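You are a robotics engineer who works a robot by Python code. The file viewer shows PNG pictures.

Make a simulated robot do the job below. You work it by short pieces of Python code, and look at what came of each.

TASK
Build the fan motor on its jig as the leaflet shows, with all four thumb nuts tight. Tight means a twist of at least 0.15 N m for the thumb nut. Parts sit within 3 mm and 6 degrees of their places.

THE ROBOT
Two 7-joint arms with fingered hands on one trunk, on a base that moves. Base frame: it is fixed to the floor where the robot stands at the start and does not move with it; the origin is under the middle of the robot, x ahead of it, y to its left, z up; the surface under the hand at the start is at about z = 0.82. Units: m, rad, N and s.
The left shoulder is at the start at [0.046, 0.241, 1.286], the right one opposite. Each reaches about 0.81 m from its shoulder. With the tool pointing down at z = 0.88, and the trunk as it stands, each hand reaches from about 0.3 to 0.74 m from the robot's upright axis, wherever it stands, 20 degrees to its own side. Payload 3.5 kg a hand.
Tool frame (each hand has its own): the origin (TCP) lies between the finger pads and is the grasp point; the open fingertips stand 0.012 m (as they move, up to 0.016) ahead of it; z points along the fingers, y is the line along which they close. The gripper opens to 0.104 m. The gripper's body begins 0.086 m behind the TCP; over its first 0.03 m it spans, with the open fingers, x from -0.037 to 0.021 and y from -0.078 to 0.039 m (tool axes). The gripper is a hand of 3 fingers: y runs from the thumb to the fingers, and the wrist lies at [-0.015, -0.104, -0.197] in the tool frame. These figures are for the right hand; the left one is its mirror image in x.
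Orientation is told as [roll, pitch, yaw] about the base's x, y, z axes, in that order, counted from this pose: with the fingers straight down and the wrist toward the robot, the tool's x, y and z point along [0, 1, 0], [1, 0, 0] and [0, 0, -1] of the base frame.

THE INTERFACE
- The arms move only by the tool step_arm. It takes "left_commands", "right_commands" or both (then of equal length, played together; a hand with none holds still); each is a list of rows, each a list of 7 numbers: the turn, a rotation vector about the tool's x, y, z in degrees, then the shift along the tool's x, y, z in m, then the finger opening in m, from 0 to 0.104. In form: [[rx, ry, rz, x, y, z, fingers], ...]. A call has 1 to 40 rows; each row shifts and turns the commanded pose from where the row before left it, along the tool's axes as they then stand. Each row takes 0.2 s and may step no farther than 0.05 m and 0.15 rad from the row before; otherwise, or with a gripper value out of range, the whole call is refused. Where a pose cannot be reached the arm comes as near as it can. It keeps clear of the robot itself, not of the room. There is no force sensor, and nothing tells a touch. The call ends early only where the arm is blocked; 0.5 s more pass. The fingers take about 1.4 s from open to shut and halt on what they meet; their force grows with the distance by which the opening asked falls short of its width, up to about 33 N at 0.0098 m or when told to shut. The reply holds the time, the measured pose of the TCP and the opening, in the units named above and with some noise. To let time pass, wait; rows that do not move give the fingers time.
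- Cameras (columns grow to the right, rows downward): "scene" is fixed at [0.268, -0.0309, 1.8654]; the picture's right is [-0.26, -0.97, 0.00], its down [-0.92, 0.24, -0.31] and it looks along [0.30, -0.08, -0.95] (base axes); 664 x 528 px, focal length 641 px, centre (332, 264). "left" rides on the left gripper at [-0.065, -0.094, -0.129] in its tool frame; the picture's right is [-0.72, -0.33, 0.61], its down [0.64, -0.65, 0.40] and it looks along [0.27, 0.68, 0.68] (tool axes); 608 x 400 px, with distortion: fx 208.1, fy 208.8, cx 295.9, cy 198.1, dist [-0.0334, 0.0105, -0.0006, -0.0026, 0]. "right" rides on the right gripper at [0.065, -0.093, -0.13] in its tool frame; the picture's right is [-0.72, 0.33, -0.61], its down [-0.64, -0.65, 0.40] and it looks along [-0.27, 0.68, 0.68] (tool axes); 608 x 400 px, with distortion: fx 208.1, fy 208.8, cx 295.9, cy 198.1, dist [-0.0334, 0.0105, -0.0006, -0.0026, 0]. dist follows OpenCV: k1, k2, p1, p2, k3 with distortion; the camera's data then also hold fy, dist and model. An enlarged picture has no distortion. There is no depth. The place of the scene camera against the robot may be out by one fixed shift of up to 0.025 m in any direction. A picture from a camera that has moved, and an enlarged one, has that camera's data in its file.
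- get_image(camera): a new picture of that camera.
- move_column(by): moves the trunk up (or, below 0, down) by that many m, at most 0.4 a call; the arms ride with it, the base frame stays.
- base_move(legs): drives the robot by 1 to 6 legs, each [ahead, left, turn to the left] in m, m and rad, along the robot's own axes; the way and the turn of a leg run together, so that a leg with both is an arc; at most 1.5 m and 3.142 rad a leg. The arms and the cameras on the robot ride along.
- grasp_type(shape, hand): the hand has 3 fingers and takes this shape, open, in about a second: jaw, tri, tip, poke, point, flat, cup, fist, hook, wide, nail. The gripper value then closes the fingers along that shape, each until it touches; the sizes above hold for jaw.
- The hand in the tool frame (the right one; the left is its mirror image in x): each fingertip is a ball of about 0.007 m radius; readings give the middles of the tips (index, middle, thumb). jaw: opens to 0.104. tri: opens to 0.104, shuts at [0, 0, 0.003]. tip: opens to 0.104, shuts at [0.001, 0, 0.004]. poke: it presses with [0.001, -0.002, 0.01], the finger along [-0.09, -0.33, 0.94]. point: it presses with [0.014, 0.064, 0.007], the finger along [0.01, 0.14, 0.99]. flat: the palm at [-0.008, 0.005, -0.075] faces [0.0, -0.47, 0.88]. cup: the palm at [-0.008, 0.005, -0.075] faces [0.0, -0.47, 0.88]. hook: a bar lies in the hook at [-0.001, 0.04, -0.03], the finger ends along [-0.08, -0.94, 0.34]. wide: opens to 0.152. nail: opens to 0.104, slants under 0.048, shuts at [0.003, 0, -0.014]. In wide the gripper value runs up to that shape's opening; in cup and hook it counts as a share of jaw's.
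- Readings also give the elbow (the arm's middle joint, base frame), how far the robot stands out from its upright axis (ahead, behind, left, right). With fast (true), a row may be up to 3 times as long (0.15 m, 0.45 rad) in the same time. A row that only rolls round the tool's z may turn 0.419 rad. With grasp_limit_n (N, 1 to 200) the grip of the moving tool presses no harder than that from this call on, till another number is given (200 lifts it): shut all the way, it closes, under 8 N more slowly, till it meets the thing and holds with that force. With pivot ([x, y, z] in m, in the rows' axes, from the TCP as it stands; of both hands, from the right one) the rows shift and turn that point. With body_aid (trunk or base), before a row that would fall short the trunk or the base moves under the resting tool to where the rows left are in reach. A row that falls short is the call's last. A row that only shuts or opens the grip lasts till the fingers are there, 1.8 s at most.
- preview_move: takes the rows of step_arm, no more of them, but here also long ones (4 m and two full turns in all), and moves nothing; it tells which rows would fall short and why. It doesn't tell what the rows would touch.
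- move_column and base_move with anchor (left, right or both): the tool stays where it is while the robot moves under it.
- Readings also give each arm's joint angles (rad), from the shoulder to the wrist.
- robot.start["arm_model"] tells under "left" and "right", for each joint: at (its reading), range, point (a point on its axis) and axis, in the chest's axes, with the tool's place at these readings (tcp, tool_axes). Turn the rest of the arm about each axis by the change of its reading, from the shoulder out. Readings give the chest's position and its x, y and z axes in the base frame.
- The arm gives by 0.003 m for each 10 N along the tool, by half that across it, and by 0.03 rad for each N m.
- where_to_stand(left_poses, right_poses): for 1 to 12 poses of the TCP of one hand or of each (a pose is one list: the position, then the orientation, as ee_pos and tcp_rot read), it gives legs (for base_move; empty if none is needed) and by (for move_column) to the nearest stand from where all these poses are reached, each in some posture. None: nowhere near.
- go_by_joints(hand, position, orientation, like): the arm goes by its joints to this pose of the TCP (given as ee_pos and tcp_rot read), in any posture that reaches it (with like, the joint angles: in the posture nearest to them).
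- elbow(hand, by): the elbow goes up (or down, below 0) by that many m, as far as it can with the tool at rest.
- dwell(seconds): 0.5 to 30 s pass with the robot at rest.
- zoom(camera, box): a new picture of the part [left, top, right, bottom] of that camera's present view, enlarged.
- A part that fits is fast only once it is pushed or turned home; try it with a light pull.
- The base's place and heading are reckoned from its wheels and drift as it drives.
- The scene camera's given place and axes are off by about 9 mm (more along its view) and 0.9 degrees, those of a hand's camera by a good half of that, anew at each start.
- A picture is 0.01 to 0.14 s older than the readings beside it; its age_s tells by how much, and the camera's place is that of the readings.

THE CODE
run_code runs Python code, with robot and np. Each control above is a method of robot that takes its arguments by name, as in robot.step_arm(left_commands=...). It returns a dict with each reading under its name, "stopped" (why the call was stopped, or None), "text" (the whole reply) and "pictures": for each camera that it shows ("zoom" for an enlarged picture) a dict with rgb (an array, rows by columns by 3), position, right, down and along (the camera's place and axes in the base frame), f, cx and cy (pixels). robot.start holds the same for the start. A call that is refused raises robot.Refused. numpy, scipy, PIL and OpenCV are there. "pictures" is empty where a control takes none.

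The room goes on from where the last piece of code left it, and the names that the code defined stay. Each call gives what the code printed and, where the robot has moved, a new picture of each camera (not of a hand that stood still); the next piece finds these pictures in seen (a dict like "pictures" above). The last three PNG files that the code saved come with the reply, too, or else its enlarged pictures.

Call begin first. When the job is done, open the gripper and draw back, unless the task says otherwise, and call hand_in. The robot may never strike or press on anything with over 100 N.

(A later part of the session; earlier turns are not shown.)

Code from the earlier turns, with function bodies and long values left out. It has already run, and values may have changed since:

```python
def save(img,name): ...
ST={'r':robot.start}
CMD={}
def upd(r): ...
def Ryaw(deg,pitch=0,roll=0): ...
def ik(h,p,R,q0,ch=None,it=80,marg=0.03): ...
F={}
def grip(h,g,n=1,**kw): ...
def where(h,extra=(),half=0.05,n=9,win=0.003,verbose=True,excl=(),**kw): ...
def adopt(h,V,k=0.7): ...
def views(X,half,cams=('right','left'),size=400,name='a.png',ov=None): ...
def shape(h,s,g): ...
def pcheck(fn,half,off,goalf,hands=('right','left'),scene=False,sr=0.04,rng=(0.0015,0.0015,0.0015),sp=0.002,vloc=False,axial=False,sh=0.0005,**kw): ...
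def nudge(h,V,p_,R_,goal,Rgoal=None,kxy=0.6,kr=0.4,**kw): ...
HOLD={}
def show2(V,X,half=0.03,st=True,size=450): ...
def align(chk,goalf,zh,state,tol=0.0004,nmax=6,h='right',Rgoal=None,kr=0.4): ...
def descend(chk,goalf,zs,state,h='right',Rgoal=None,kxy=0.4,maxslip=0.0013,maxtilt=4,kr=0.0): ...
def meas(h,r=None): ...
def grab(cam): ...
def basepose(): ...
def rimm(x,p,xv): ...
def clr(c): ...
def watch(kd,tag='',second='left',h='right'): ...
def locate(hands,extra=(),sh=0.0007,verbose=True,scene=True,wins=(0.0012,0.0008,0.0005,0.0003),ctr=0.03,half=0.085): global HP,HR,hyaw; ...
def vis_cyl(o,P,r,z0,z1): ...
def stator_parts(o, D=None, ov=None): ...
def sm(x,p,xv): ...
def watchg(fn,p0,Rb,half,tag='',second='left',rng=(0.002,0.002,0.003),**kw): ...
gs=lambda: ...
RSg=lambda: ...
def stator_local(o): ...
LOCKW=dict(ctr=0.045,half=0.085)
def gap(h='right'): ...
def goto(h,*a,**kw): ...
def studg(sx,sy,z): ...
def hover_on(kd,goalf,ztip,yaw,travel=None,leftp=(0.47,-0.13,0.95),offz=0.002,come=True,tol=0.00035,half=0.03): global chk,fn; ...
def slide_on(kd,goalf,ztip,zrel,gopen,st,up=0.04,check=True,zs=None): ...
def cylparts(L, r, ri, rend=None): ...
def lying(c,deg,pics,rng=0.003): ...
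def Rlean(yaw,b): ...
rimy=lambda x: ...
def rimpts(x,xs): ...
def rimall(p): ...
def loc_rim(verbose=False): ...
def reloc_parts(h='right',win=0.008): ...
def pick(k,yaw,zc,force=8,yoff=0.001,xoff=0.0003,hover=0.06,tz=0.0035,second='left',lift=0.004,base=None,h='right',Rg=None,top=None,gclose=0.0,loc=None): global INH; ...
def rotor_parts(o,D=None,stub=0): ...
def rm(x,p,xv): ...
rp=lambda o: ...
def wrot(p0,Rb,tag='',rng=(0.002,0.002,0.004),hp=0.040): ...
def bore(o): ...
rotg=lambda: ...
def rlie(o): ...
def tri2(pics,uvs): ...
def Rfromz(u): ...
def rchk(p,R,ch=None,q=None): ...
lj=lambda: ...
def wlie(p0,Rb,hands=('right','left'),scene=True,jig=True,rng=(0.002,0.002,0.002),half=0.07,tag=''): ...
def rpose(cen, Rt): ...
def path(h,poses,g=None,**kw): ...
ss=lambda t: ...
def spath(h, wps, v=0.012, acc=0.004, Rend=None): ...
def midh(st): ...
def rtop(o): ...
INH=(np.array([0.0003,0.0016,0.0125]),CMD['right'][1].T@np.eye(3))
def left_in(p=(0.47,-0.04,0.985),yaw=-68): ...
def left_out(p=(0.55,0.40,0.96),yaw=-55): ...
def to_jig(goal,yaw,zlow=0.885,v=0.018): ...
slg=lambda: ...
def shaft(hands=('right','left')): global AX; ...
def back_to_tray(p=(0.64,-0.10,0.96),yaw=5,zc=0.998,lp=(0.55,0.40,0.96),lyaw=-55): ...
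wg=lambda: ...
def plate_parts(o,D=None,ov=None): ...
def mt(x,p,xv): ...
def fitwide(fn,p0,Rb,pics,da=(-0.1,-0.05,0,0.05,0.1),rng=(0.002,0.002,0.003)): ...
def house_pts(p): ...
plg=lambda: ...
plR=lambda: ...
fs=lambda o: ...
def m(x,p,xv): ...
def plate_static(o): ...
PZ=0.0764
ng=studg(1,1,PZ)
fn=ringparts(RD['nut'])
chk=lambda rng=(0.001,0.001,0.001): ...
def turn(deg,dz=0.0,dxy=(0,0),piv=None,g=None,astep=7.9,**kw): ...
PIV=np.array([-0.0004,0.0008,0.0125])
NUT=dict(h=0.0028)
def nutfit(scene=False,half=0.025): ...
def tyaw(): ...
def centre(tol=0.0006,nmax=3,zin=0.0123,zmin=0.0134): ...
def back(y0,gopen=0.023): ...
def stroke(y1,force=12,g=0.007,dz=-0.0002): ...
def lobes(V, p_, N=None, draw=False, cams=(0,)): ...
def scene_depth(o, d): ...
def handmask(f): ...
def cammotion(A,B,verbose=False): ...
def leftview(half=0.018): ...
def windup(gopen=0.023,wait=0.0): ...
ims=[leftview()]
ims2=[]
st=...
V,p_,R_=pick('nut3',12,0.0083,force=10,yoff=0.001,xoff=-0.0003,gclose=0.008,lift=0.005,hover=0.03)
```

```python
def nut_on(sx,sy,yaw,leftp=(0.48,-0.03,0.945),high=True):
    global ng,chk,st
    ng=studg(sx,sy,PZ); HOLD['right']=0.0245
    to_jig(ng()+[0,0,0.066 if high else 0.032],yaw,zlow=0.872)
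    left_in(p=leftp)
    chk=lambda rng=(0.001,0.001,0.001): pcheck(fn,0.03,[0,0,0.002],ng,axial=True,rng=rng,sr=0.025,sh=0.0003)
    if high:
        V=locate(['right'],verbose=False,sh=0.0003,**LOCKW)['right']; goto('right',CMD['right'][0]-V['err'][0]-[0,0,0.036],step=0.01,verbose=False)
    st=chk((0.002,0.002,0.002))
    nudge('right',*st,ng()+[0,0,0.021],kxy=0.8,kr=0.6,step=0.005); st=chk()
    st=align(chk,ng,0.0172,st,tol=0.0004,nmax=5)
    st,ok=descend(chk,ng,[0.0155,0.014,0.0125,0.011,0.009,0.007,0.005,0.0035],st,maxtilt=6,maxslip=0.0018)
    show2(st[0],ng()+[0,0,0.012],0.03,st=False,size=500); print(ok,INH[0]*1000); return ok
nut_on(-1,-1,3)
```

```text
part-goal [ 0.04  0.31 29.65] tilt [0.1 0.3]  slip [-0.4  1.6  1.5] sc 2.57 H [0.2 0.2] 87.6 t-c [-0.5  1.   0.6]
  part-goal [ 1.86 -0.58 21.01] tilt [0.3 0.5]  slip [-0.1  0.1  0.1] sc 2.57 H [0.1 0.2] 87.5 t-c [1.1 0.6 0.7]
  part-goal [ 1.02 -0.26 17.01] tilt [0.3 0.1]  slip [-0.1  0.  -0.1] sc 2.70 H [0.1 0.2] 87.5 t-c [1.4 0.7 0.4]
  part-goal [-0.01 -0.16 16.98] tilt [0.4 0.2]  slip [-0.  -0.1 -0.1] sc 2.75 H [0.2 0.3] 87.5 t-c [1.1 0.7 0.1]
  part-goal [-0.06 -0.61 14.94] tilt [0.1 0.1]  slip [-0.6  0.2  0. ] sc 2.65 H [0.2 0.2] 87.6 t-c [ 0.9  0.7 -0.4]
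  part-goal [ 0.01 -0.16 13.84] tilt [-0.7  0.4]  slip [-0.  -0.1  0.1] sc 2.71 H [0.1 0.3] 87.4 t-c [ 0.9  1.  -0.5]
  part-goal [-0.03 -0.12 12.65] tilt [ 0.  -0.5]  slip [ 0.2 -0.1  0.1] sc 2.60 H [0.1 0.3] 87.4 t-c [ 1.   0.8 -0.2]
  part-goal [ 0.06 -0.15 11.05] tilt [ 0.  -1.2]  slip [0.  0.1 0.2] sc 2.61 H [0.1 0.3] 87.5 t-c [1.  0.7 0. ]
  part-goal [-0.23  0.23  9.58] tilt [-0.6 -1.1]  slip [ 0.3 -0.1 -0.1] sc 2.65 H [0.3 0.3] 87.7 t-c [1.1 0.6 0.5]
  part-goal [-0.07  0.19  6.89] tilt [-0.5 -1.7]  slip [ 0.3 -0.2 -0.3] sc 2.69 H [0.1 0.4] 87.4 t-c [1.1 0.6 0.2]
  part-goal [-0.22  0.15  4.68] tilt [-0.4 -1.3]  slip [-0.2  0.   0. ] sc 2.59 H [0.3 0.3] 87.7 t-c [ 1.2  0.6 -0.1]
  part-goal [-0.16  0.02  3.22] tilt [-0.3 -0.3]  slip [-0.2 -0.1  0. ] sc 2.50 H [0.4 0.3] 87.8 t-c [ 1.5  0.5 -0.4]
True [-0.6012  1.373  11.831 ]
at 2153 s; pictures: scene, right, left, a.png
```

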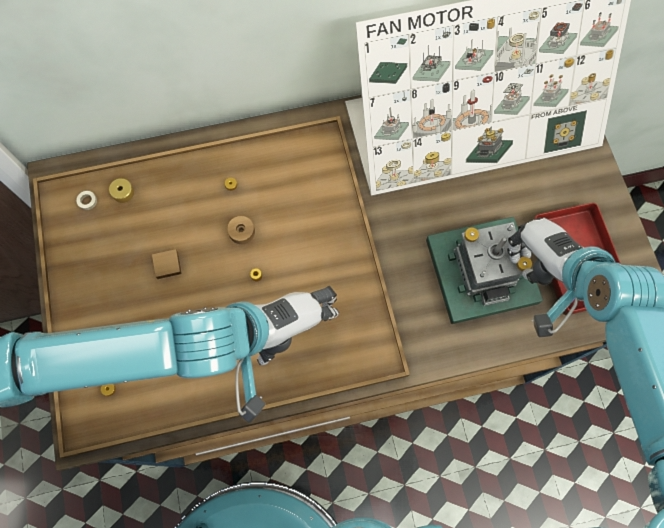

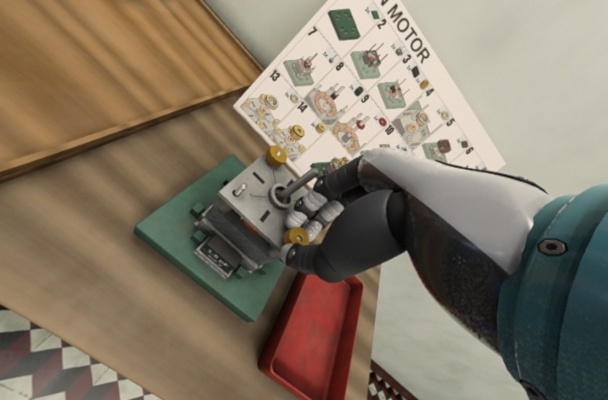

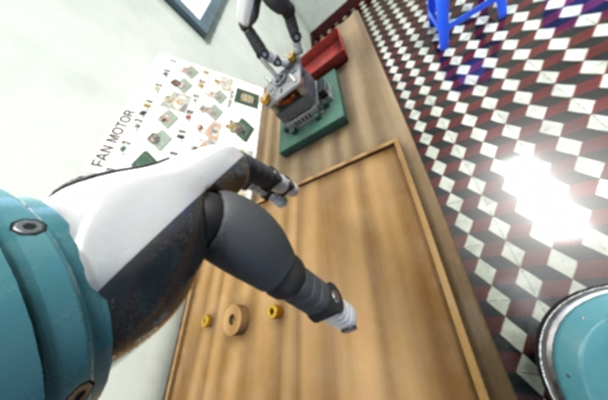

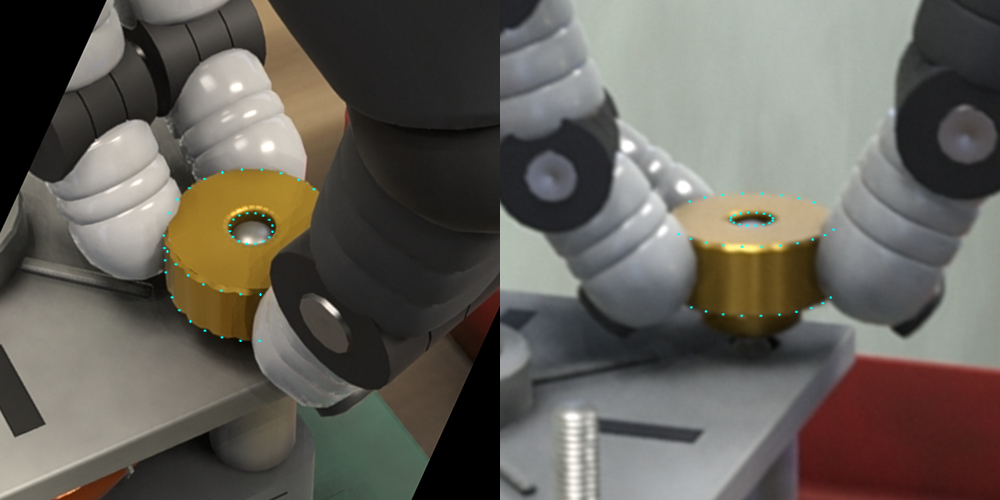

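```python
HOLD.clear(); goto('right',CMD['right'][0]-[0,0,0.0008],step=0.002,verbose=False)
print(turn(-100,preview=True)[:300])
turn(-85,dz=-0.0002); NUT['h']=0.003
back(3); st=centre(); stroke(-82); back(3); st=centre(zin=0.0135)
def slidetest(force,g,n=12,ds=0.001):
    grip('right',g,2,grasp_limit_n=force); upd(robot.dwell(seconds=0.5)); V0=locate(['right'],verbose=False,sh=0.0001,**LOCKW)['right']; A=grab('right'); c0=CMD['right'][0].copy()
    print('closed',(np.array(ST['r']['right_fingertips'])*1000).round(1).tolist())
    for i in range(1,n+1):
        goto('right',c0-[0,0,ds*i],step=0.002,verbose=False); Bq=grab('right'); x=cammotion(A,Bq); T=np.array(ST['r']['right_fingertips'])
        print('cmd %.1f true %.2f lag %.2f'%(ds*i*1000,-x[5]*1000,(ds*i+x[5])*1000),'xy',(x[3:5]*1000).round(1),'rot',np.degrees(x[:3]).round(2),'tips z',(T[:,2]*1000).round(1),'y',(T[:,1]*1000).round(1))
        if -x[5]>0.0042: break
    im=leftview(0.025); goto('right',c0-[0,0,-x[5]],step=0.003,verbose=False); grip('right',0.023,1); goto('right',c0,step=0.003,verbose=False); return im
im=slidetest(33,0.003); save(im,'a.png')
```

```text
every row is in reach
right fingertips at the last pose, as now bent (base frame): [[0.511, -0.388, 0.933], [0.492, -0.386, 0.932], [0.506, -0.36, 0.933]]
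  h 3.04 xy [-0.2 -0.2] tilt [ 0.  -0.1] hand err [-0.2  0.   0.6] sc 2.71 H [0.3 0.3] 87.7 t 2161.6
  end tips [[8.3, 11.9, 2.0], [-9.3, 12.7, 4.1], [0.2, -15.5, 2.1]]
  h 2.69 xy [ 0.1 -0.5] tilt [-0.  -0.1] hand err [ 0.1  0.1 -0.1] sc 2.66 H [0.3 0.3] 87.5 t 2172.1
closed [[9.1, 12.7, 4.1], [-8.1, 13.4, 4.0], [0.5, -14.2, 2.7]]
cmd 1.0 true 0.22 lag 0.78 xy [ 0. -0.] rot [-0.   -0.03  0.  ] tips z [4.1 4.  2.7] y [ 12.7  13.4 -14.2]
cmd 2.0 true 0.49 lag 1.51 xy [0.3 0.1] rot [0.01 0.01 0.02] tips z [4.1 4.  2.7] y [ 12.7  13.4 -14.2]
cmd 3.0 true 0.75 lag 2.25 xy [-0.2  0.4] rot [-0.01 -0.06  0.02] tips z [2.9 3.7 2.4] y [ 11.3  13.5 -13.1]
cmd 4.0 true 0.97 lag 3.03 xy [-0.   0.4] rot [-0.03 -0.07  0.02] tips z [2.9 3.7 2.4] y [ 11.3  13.5 -13.1]
cmd 5.0 true 1.22 lag 3.78 xy [-0.1  0.5] rot [-0.07 -0.16  0.01] tips z [2.9 3.7 2.4] y [ 11.3  13.5 -13.1]
cmd 6.0 true 1.24 lag 4.76 xy [-0.1  0.5] rot [-0.09 -0.21  0.01] tips z [2.9 3.7 2.4] y [ 11.3  13.5 -13.1]
cmd 7.0 true 1.43 lag 5.57 xy [-0.1  0.5] rot [-0.1  -0.25 -0.01] tips z [2.9 3.7 2.4] y [ 11.3  13.5 -13.1]
cmd 8.0 true 1.65 lag 6.35 xy [-0.1  0.6] rot [-0.14 -0.36 -0.03] tips z [2.9 3.7 2.4] y [ 11.3  13.5 -13.1]
cmd 9.0 true 1.92 lag 7.08 xy [0.1 0.6] rot [-0.13 -0.33 -0.04] tips z [2.9 3.7 2.4] y [ 11.3  13.5 -13.1]
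cmd 10.0 true 2.07 lag 7.93 xy [0.1 0.6] rot [-0.13 -0.37 -0.03] tips z [2.9 3.7 2.4] y [ 11.3  13.5 -13.1]
cmd 11.0 true 2.37 lag 8.63 xy [0.1 0.4] rot [-0.11 -0.44 -0.05] tips z [2.9 3.7 2.4] y [ 11.3  13.5 -13.1]
cmd 12.0 true 2.47 lag 9.53 xy [0.1 0.4] rot [-0.12 -0.5  -0.06] tips z [2.9 3.7 2.4] y [ 11.3  13.5 -13.1]
at 2183 s; pictures: scene, right, a.png
```

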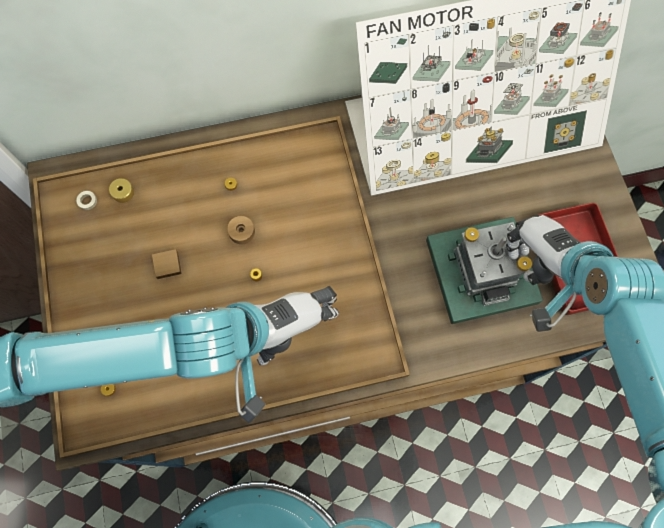

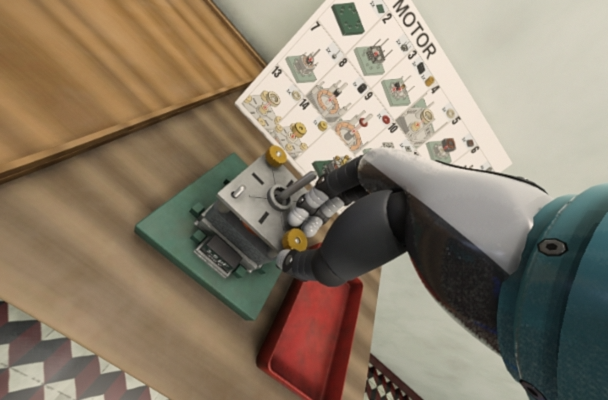

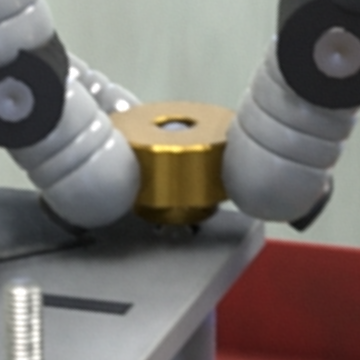

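```python
def rise(z=0.995):
    c=CMD['right'][0]; goto('right',[c[0],c[1],z],step=0.012,verbose=False)
st=centre(zin=0.0135); c1=CMD['right'][0].copy(); rise(); shape('right','tip',0.028)
goto('right',c1+[0,0,0.015],step=0.012,verbose=False); goto('right',c1,step=0.004,verbose=False)
PIV0=PIV.copy(); PIV=np.array([0.0008,0.0,0.0125]); st=centre(zin=0.0135,tol=0.0004,nmax=4)
im=slidetest(33,0.004,n=10); save(im,'a.png'); PIV=PIV0
```

```text
h 2.81 xy [-0.1 -0.2] tilt [-0.1 -0.1] hand err [-0.4 -0.4 -0.2] sc 2.68 H [0.4 0.2] 87.9 t 2183.1
tip 0.0271 [[0.0003, 0.0203, 0.0038], [-0.0091, -0.0045, -0.047], [0.0004, -0.0223, 0.0026]]
  h 2.72 xy [-0.1 -0.4] tilt [ 0.  -0.2] hand err [ 0.4 -0.2 -0.4] sc 2.59 H [0.4 0.2] 87.8 t 2193.1
closed [[1.2, 13.6, 2.7], [-9.5, -1.5, -57.3], [-1.4, -13.7, 1.8]]
cmd 1.0 true 0.06 lag 0.94 xy [-0.1 -0. ] rot [ 0.33 -0.21 -0.06] tips z [  2.7 -59.2   2. ] y [ 13.6  -2.2 -13.8]
cmd 2.0 true 0.35 lag 1.65 xy [-0.1  0.2] rot [ 0.4  -0.28 -0.04] tips z [  2.7 -59.2   2. ] y [ 13.6  -2.2 -13.8]
cmd 3.0 true 0.53 lag 2.47 xy [-0.   0.2] rot [ 0.39 -0.31 -0.07] tips z [  2.7 -58.8   2. ] y [ 13.6  -3.2 -13.8]
cmd 4.0 true 0.78 lag 3.22 xy [0.1 0.2] rot [ 0.37 -0.32 -0.08] tips z [  2.7 -58.8   2. ] y [ 13.6  -3.2 -13.8]
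cmd 5.0 true 1.22 lag 3.78 xy [0.2 0.2] rot [ 0.35 -0.37 -0.1 ] tips z [  2.7 -58.8   2. ] y [ 13.6  -3.2 -13.8]
cmd 6.0 true 1.45 lag 4.55 xy [0.3 0.2] rot [ 0.32 -0.42 -0.11] tips z [  2.7 -58.8   2. ] y [ 13.6  -3.2 -13.8]
cmd 7.0 true 1.75 lag 5.25 xy [ 0.5 -0.3] rot [ 0.28 -0.44 -0.09] tips z [  2.7 -58.8   3.6] y [ 13.6  -3.2 -13.1]
cmd 8.0 true 1.72 lag 6.28 xy [ 0.5 -0.3] rot [ 0.29 -0.45 -0.09] tips z [  2.7 -58.8   3.6] y [ 13.6  -3.2 -13.1]
cmd 9.0 true 2.16 lag 6.84 xy [ 0.7 -0.1] rot [ 0.26 -0.49 -0.12] tips z [  2.7 -58.8   3.6] y [ 13.6  -3.2 -13.1]
cmd 10.0 true 2.40 lag 7.60 xy [ 0.7 -0.3] rot [ 0.25 -0.52 -0.11] tips z [  2.7 -58.8   3.6] y [ 13.6  -3.2 -13.1]
at 2202 s; pictures: scene, a.png
```

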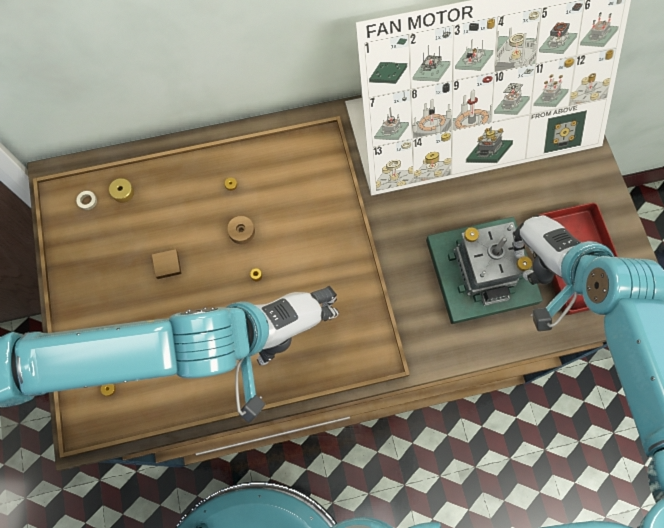

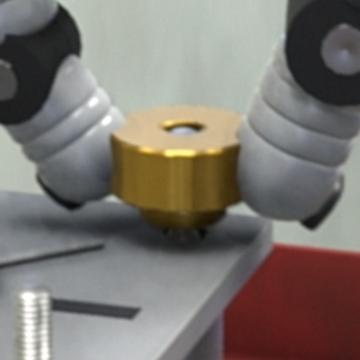

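```python
c1=CMD['right'][0].copy(); rise(); shape('right','tri',0.026)
goto('right',c1+[0,0,0.015],step=0.012,verbose=False); goto('right',c1,step=0.004,verbose=False)
def rundown(y0,y1,n):
    global st
    for i in range(n):
        grip('right',0.007,2,grasp_limit_n=12); turn(y1-tyaw(),dz=-0.0002,piv=PIV); back(y0); st=centre(tol=0.0008,nmax=2)
st=centre(); rundown(3,-97,11)
show2(st[0],ng()+[0,0,0.008],0.025,st=False,size=500)
```

```text
tri 0.0248 [[0.0083, 0.0199, 0.0041], [-0.0093, 0.0188, 0.004], [0.0, -0.021, 0.0028]]
  h 2.68 xy [ 0.  -0.5] tilt [-0.1 -0.1] hand err [-0.3  0.1  0.2] sc 2.68 H [0.5 0.4] 87.9 t 2213.8
  h 2.52 xy [-0.1 -0. ] tilt [-0.2 -0. ] hand err [-0.5  0.4  0.1] sc 2.55 H [0.7 0.2] 88.2 t 2223.9
  h 2.26 xy [ 0.2 -0.5] tilt [-0.1  0.1] hand err [-0.5  0.7  0.2] sc 2.57 H [0.7 0.1] 88.2 t 2232.9
  h 2.19 xy [ 0.  -0.2] tilt [-0.3 -0.2] hand err [-0.6 -0.  -0.2] sc 2.46 H [0.8 0. ] 88.4 t 2243.0
  h 1.86 xy [ 0.1 -0.5] tilt [ 0.  -0.1] hand err [-0.4  0.3  0.1] sc 2.42 H [ 0.7 -0. ] 88.3 t 2253.5
  h 1.58 xy [-0.  -0.5] tilt [-0.3 -0. ] hand err [0.4 0.3 0.5] sc 2.49 H [ 0.7 -0.2] 88.5 t 2263.7
  h 1.37 xy [ 0.  -0.4] tilt [-0.1  0. ] hand err [-0.   0.6  0.5] sc 2.43 H [ 0.8 -0.2] 88.5 t 2272.9
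  h 1.27 xy [-0.1 -0.2] tilt [-0.1 -0.1] hand err [-0.3  0.6  0.1] sc 2.51 H [ 0.8 -0.2] 88.5 t 2283.0
  h 1.05 xy [-0.2 -0.3] tilt [-0. -0.] hand err [-0.3  0.7  0.2] sc 2.43 H [ 0.8 -0.3] 88.6 t 2292.9
  h 0.87 xy [-0.1 -0.3] tilt [-0.3 -0.1] hand err [-0.2  1.  -0.3] sc 2.35 H [ 0.8 -0.2] 88.6 t 2303.0
  h 0.65 xy [ 0.  -0.4] tilt [-0.3  0. ] hand err [-0.2  1.   0.2] sc 2.39 H [ 0.8 -0.2] 88.5 t 2313.0
  h 0.45 xy [ 0.  -0.5] tilt [-0.1  0.2] hand err [-0.5  0.8 -0.1] sc 2.32 H [0.8 0.1] 88.3 t 2322.3
at 2322 s; pictures: scene, a.png
```

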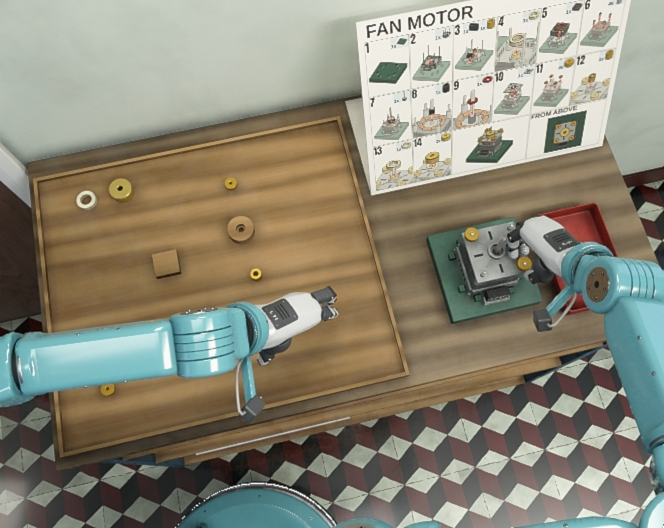

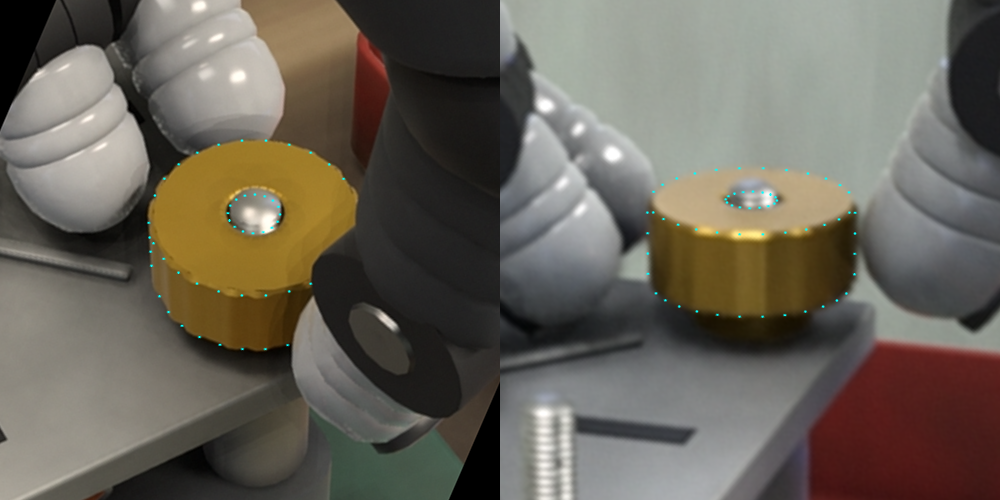

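```python
ims=[leftview()]
for i in range(4): rundown(3,-87,1); ims.append(leftview())
save(np.hstack(ims),'a.png')
```

```text
h 0.33 xy [ 0.  -0.3] tilt [-0.3  0. ] hand err [0.1 0.9 0.6] sc 2.32 H [ 0.7 -0.1] 88.6 t 2332.2
  h 0.26 xy [-0.  -0.2] tilt [-0.1  0.1] hand err [-0.1  1.  -0. ] sc 2.28 H [0.8 0.1] 88.5 t 2342.0
  h 0.21 xy [-0.  -0.1] tilt [-0.2  0.3] hand err [-0.2  0.  -0.2] sc 2.40 H [ 0.7 -0.1] 88.5 t 2351.2
  h 0.01 xy [ 0.3 -0.6] tilt [-0.1  0. ] hand err [0.3 0.7 0.2] sc 2.44 H [ 0.5 -0.1] 87.9 t 2361.0
at 2361 s; pictures: scene, a.png
```

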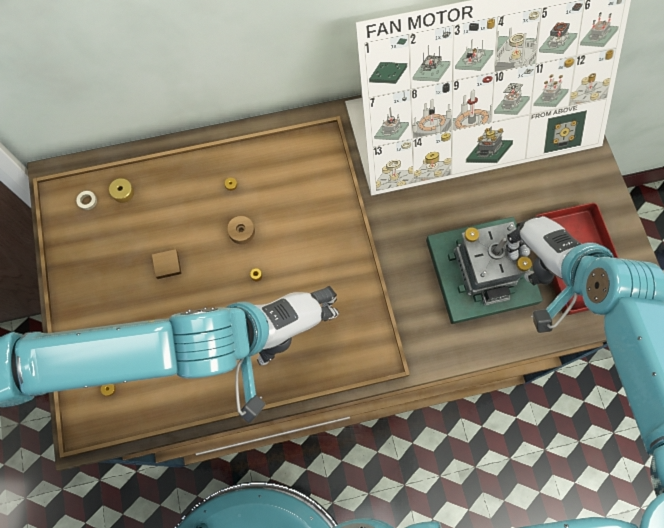

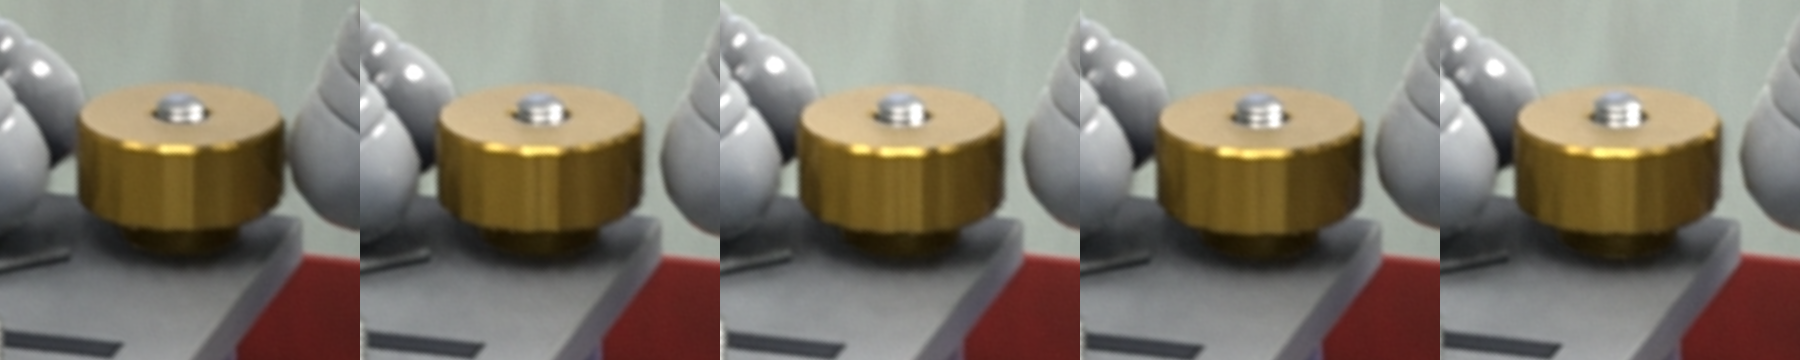

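```python
ims=[leftview()]
for i in range(2): rundown(3,-67,1); ims.append(leftview())
save(np.hstack(ims),'a.png')
```

```text
h 0.03 xy [ 0.4 -0.6] tilt [-0.4  0.1] hand err [-0.3  0.1 -0.4] sc 2.42 H [ 0.6 -0.1] 87.9 t 2369.7
  h -0.00 xy [ 0.4 -0.6] tilt [-0.2  0.2] hand err [-0.5  0.7 -0.6] sc 2.33 H [ 0.6 -0. ] 87.8 t 2377.3
at 2377 s; pictures: scene, a.png
```

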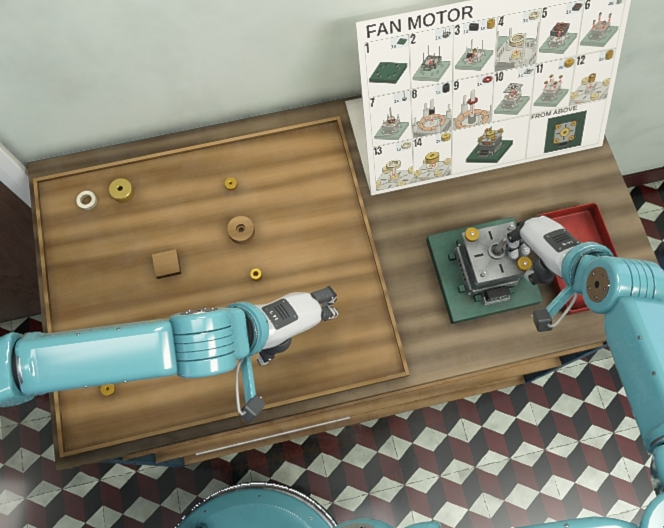

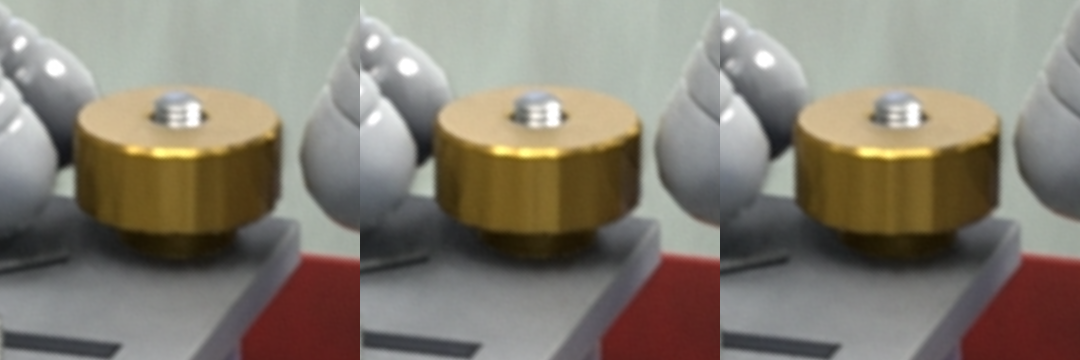

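```python
grip('right',0.026,1)
back_to_tray(p=(0.74,0.0,0.93),yaw=5,lp=(0.60,0.30,0.94),lyaw=-52)
grip('right',0.030,2)
V=where('right'); adopt('right',V,1.0); V=where('left'); adopt('left',V,1.0); print(ST['r']['right_joint angles'])
V,p_,R_=pick('nut2',0,0.0083,force=10,yoff=0.001,xoff=-0.0003,gclose=0.008,lift=0.005,hover=0.04); print(gap())
```

```text
loc 4 [-0.01 -0.01 -0.17] [-1.1 -1.9  0.1] res [0.04 0.09 0.02 0.53]
right true [ 0.7532 -0.0122  0.9348] true-cmd mm [ 13.2 -12.2   4.8] deg [-0.24 -0.26 -0.15]
loc 2 [-0.    0.   -0.07] [-0.1 -0.5 -0.2] res [1.37 0.01]
left true [0.6019 0.3013 0.9421] true-cmd mm [1.9 1.3 2.1] deg [-0.23  0.36 -0.07]
[-0.953, 2.564, 0.843, 1.45, 1.464, -0.681, 0.92]
STOPPED None ['right hand out of reach, approached as far as the arm can: row 2 (row 2: joint 1, 2 at its end (1 is at the shoulder); short by 0.014 m and 0.017 rad)', "right joints allow a turn about the tool's z of: [0.0, -0.349]"]
right at [0.7674 0.0028 0.9066] err mm [-17.  -15.6  26.1] rot err deg [0.11 0.   2.83] grip 0.0313 t 2389.0
Traceback (most recent call last):
  File "code194", line 5, in <module>
    V,p_,R_=pick('nut2',0,0.0083,force=10,yoff=0.001,xoff=-0.0003,gclose=0.008,lift=0.005,hover=0.04); print(gap())
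            ~~~~^^^^^^^^^^^^^^^^^^^^^^^^^^^^^^^^^^^^^^^^^^^^^^^^^^^^^^^^^^^^^^^^^^^^^^^^^^^^^^^^^^^^^
  File "code104", line 8, in pick
    if r['bad']: raise Exception('reach')
                 ^^^^^^^^^^^^^^^^^^^^^^^^
Exception: reach
at 2389 s; pictures: scene, right, left, 9678_zoom.png, 9679_zoom.png, 9680_zoom.png
```

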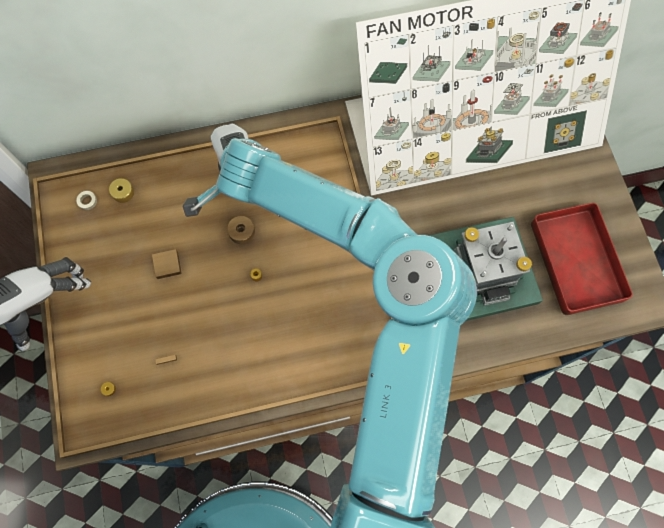

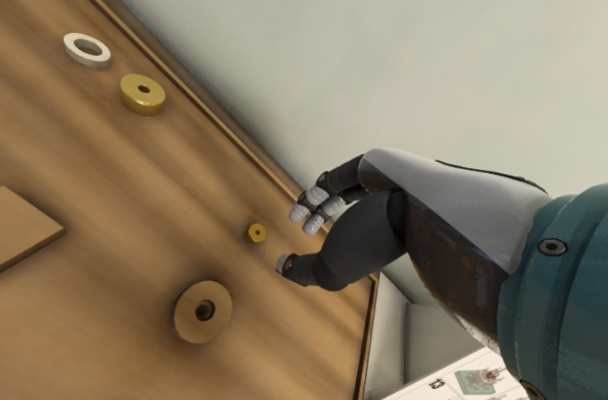

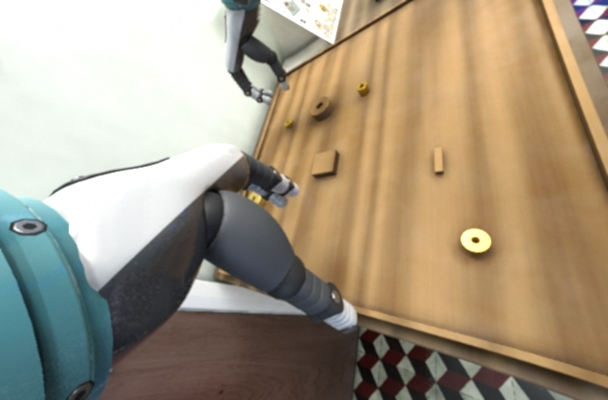

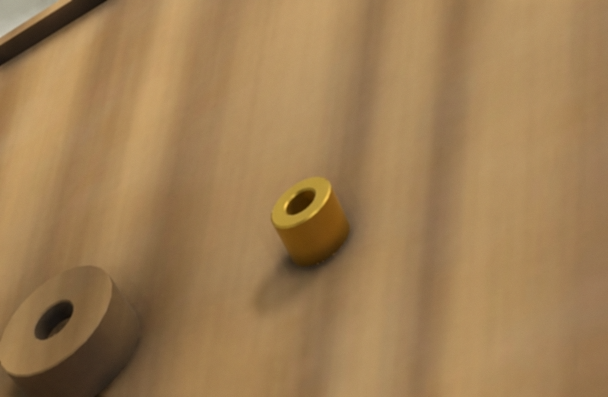

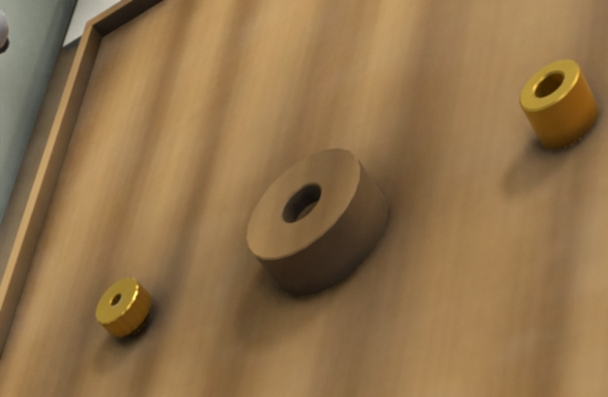

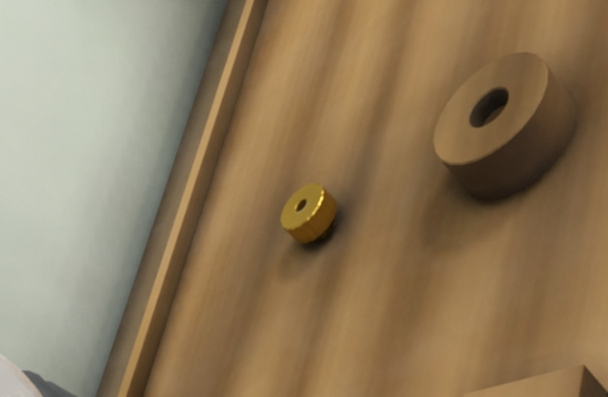

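```python
def unflip(force=False):
    q=ST['r']['right_joint angles']
    if q[0]>0.3 and not force: return
    by=basepose()[1][1]; c=CMD['right'][0]
    goto('right',[0.60,by-0.22,max(c[2],1.03)],Ryaw(10),verbose=False); goto('right',[0.58,by-0.22,1.12],verbose=False)
    qb,e=ik('right',*meas('right'),[1.66,0.93,-1.0,2.09,1.22,-1.63,0.89])
    r=upd(robot.go_by_joints(hand='right',position=list(ST['r']['right_ee_pos']),orientation=list(ST['r']['right_tcp_rot']),like=[float(x) for x in qb]))
    print('unflip',r['stopped'],r['right_joint angles']); goto('right',[0.62,by-0.22,1.0],verbose=False)
goto('left',[0.55,0.42,0.98],Ryaw(-48),verbose=False)
unflip()
goto('right',[0.74,0.0,0.93],Ryaw(5),verbose=False); goto('left',[0.62,0.27,0.94],Ryaw(-52),verbose=False)
V=where('right'); adopt('right',V,1.0); V=where('left'); adopt('left',V,1.0); print(ST['r']['right_joint angles'])
V,p_,R_=pick('nut2',0,0.0083,force=10,yoff=0.001,xoff=-0.0003,gclose=0.008,lift=0.005,hover=0.04); print(gap())
```

```text
unflip None [1.792, 0.904, -0.904, 2.051, 1.356, -1.791, 0.864]
loc 4 [-0.02  0.02 -0.02] [-1.2 -1.6  0.3] res [0.01 0.1  0.05 0.5 ]
right true [ 0.7378 -0.0015  0.9301] true-cmd mm [-2.2 -1.5  0.1] deg [-0.28 -0.43 -0.12]
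loc 1 [-0.01  0.01  0.01] [-0.2 -0.5  0.1] res [0.01]
left true [0.619  0.2705 0.939 ] true-cmd mm [-1.   0.5 -1. ] deg [ 0.03 -0.39  0.15]
[1.475, 0.689, -1.136, 1.552, 0.911, -1.309, 0.714]
  servo err [1.3 0.7 1.1] rot 0.31
  servo err [ 1.5  0.4 -0.7] rot 0.29
  servo err [-0.3 -0.2  1.3] rot 0.65
  servo err [-0.5 -0.1  0.4] rot 0.22
  servo err [-0.6 -0.3  0.1] rot 0.30
grip 0.0163 [[0.0074, 0.0136, 0.0041], [-0.0093, 0.0146, 0.0044], [0.0011, -0.0141, 0.0018]]
lifted 0.0153 [[0.0094, 0.0137, 0.0035], [-0.0093, 0.0146, 0.0044], [0.0004, -0.0138, 0.0019]]
score 2.50 [(35, 42), (37, 45)]
held [-0.2  2.1  0.4] tilt [1.6 0.1] in hand [ 1.2 -0.2  9.6] grip 0.0153
0.0275
at 2417 s; pictures: scene, right, left, a.png
```

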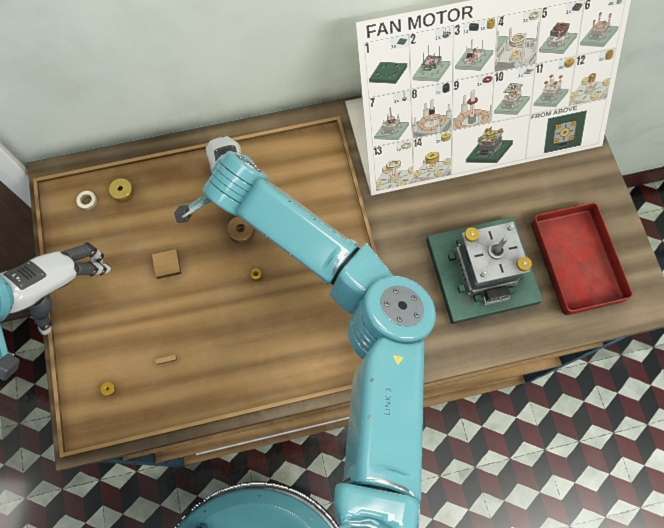

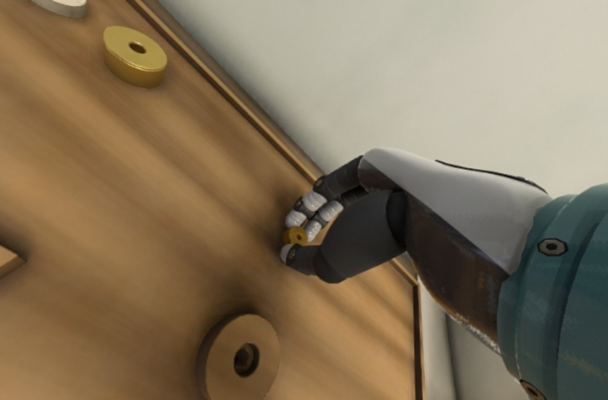

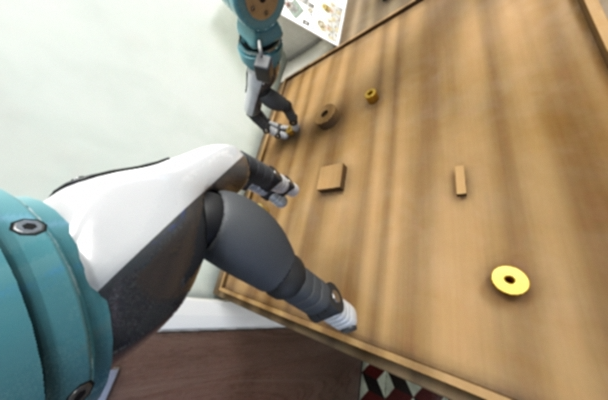

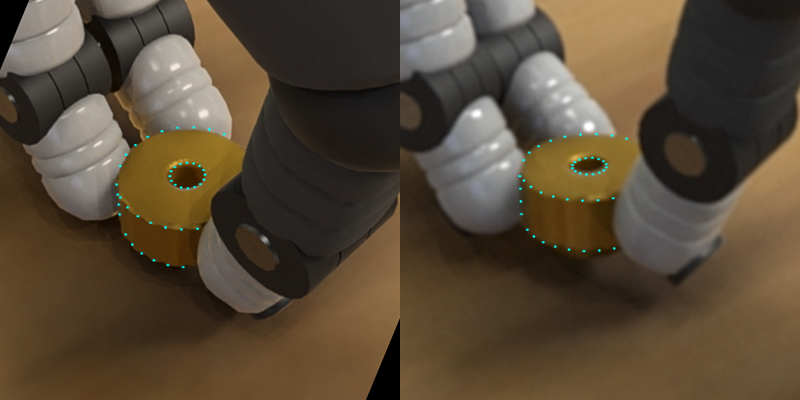

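```python
INH=(np.array([-0.0003,0.0012,0.0118]),CMD['right'][1].T@np.eye(3))
ok=nut_on(1,-1,15,leftp=(0.51,-0.02,0.945))
print(ST['r']['right_joint angles'])
if ok: print(turn(80,preview=True)[:300])
```

```text
part-goal [-0.58 -0.79 29.43] tilt [ 0.8 -0.6]  slip [0.2 0.2 0.5] sc 2.42 H [ 0.5 -0. ] 87.7 t-c [-0.2  1.  -0.1]
  part-goal [ 0.56  0.12 21.39] tilt [1.7 0.3]  slip [ 0.4 -0.2 -0.5] sc 2.60 H [ 0.6 -0. ] 87.7 t-c [ 0.9  1.  -0.1]
  part-goal [-0.31  0.12 16.37] tilt [ 1.2 -0.3]  slip [-0.  -0.2 -0.2] sc 2.41 H [ 0.6 -0.1] 87.7 t-c [ 0.5  1.  -1.2]
  part-goal [-0.28 -0.06 15.24] tilt [ 1.2 -0.2]  slip [-0.   0.1  0.1] sc 2.56 H [ 0.6 -0.1] 87.7 t-c [ 0.3  0.9 -1.3]
  part-goal [-0.16 -0.49 13.75] tilt [0.9 1.8]  slip [-0.4  0.   0.4] sc 2.30 H [ 0.6 -0.1] 87.8 t-c [ 0.2  0.9 -1.2]
  part-goal [-0.07 -0.43 12.89] tilt [1.7 2.3]  slip [ 0.4 -0.4  0.3] sc 2.13 H [ 0.6 -0.1] 87.8 t-c [ 0.7  0.5 -0.5]
  part-goal [ 0.04  0.31 11.23] tilt [2.  1.8]  slip [ 0.4 -0.  -0.3] sc 2.24 H [ 0.5 -0. ] 87.8 t-c [ 0.8  0.8 -0.6]
  part-goal [0.14 0.2  9.23] tilt [2.3 1.6]  slip [0.2 0.1 0.3] sc 2.30 H [0.6 0. ] 87.8 t-c [ 0.9  0.6 -0.1]
  part-goal [0.26 0.15 6.12] tilt [2.4 1. ]  slip [0.  0.2 0.3] sc 2.35 H [ 0.6 -0. ] 87.8 t-c [ 0.9  0.5 -0.7]
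  part-goal [0.25 0.13 6.16] tilt [2.6 1.2]  slip [0. 0. 0.] sc 2.35 H [ 0.6 -0. ] 87.8 t-c [1.  0.5 0.5]
  part-goal [-0.08 -0.38  3.15] tilt [1.5 0.7]  slip [-0.3 -0.4  0.1] sc 2.07 H [0.6 0.1] 87.8 t-c [1.1 0.5 0.2]
True [ 0.5189  0.5595 12.7477]
[1.161, 1.635, -1.019, 1.391, 1.97, -0.951, -0.609]
right hand would fall short: row 9, 10, 11 (row 9: the arm is stretched; short by 0.002 m and 0.122 rad; no clear posture reaches the last pose from here; it does with the base 0.0 m ahead and -0.1 to the left; it does with the tool turned by [-0.524, -0.052, 0.0] rad about the base axes; with body_
at 2442 s; pictures: scene, right, left, a.png
```

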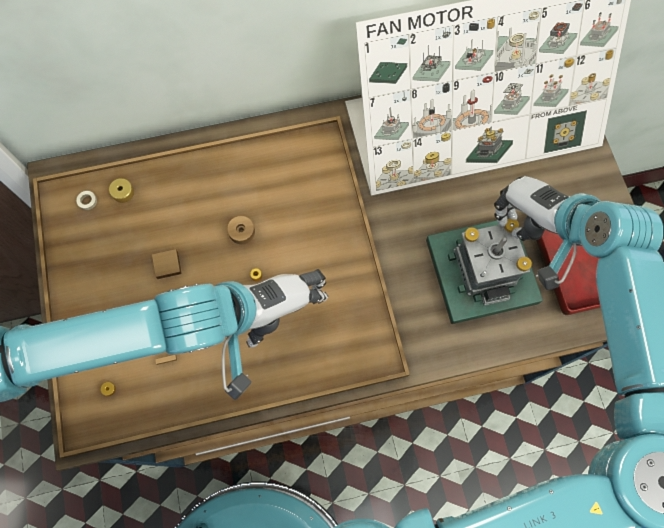

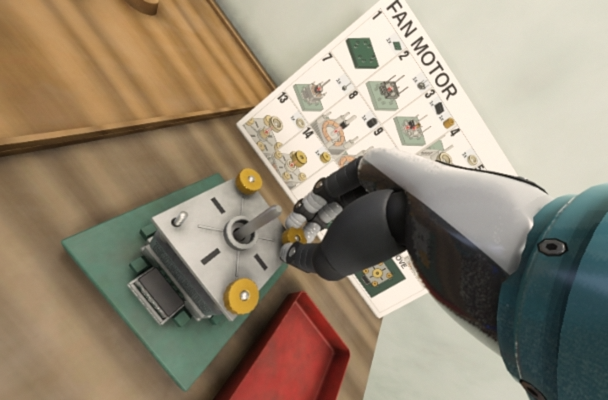

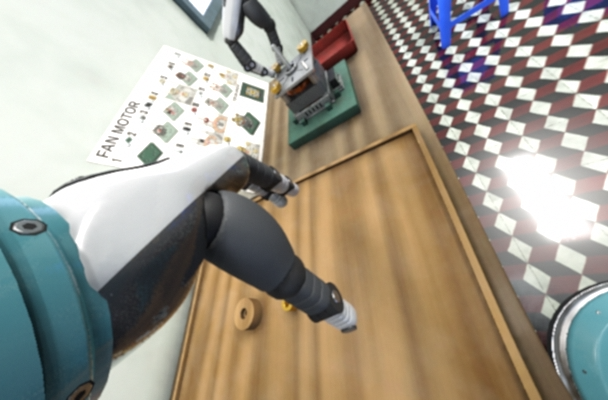

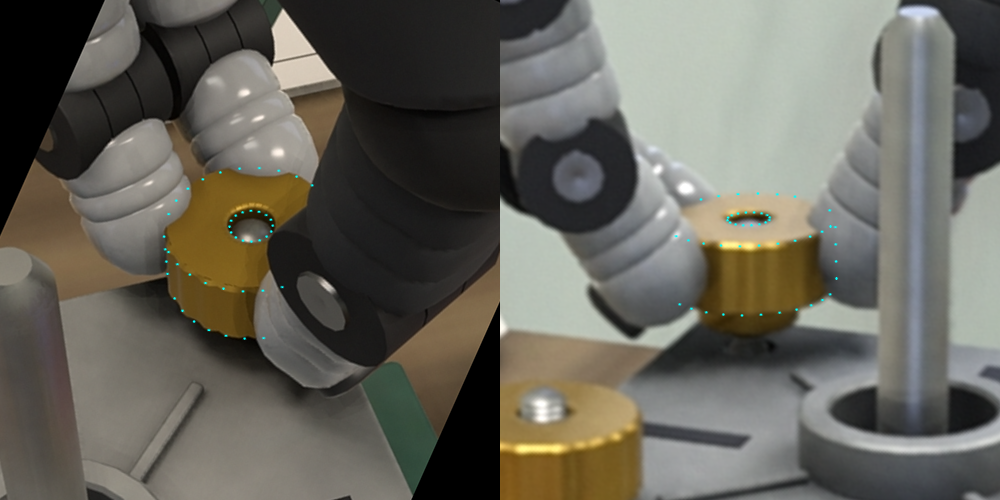

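```python
HOLD.clear(); goto('right',CMD['right'][0]-[0,0,0.0008],step=0.002,verbose=False)
turn(-15-tyaw(),dz=-0.0001); NUT['h']=0.003
def rundown(y0,y1,n):
    global st
    for i in range(n):
        grip('right',0.007,2,grasp_limit_n=12); turn(y1-tyaw(),dz=-0.0002,piv=PIV); back(y0); st=centre(tol=0.0008,nmax=2); adopt('right',st[0],1.0)
back(60); st=centre(); adopt('right',st[0],1.0); rundown(60,-15,6)
show2(st[0],ng()+[0,0,0.008],0.025,st=False,size=500)
```

```text
h 3.14 xy [ 0.2 -0.2] tilt [-0.2 -0.2] hand err [ 0.1  0.4 -0.4] sc 2.55 H [0.6 0.1] 87.9 t 2450.3
  h 2.94 xy [ 0.1 -0.2] tilt [-0.2  0.1] hand err [ 0.3  0.5 -0.1] sc 2.45 H [0.6 0. ] 87.9 t 2459.1
  h 2.89 xy [0.1 0. ] tilt [-0.  0.] hand err [ 0.   0.4 -0.4] sc 2.53 H [ 0.6 -0.1] 87.8 t 2468.0
  h 2.74 xy [-0.  -0.1] tilt [-0.1 -0. ] hand err [-0.4  0.1 -0.1] sc 2.36 H [ 0.6 -0.1] 87.9 t 2476.0
  h 2.54 xy [ 0.  -0.2] tilt [-0.2  0. ] hand err [-0.5 -0.3 -0.5] sc 2.40 H [ 0.7 -0.1] 87.9 t 2483.7
  h 2.34 xy [ 0.  -0.2] tilt [-0.3  0.1] hand err [-1.1 -0.2 -0.5] sc 2.38 H [0.7 0. ] 88.0 t 2492.6
  h 2.22 xy [0.1 0. ] tilt [-0.1  0.2] hand err [-0.4 -0.2 -0.4] sc 2.23 H [0.7 0.1] 88.1 t 2502.2
at 2502 s; pictures: scene, right, a.png
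```

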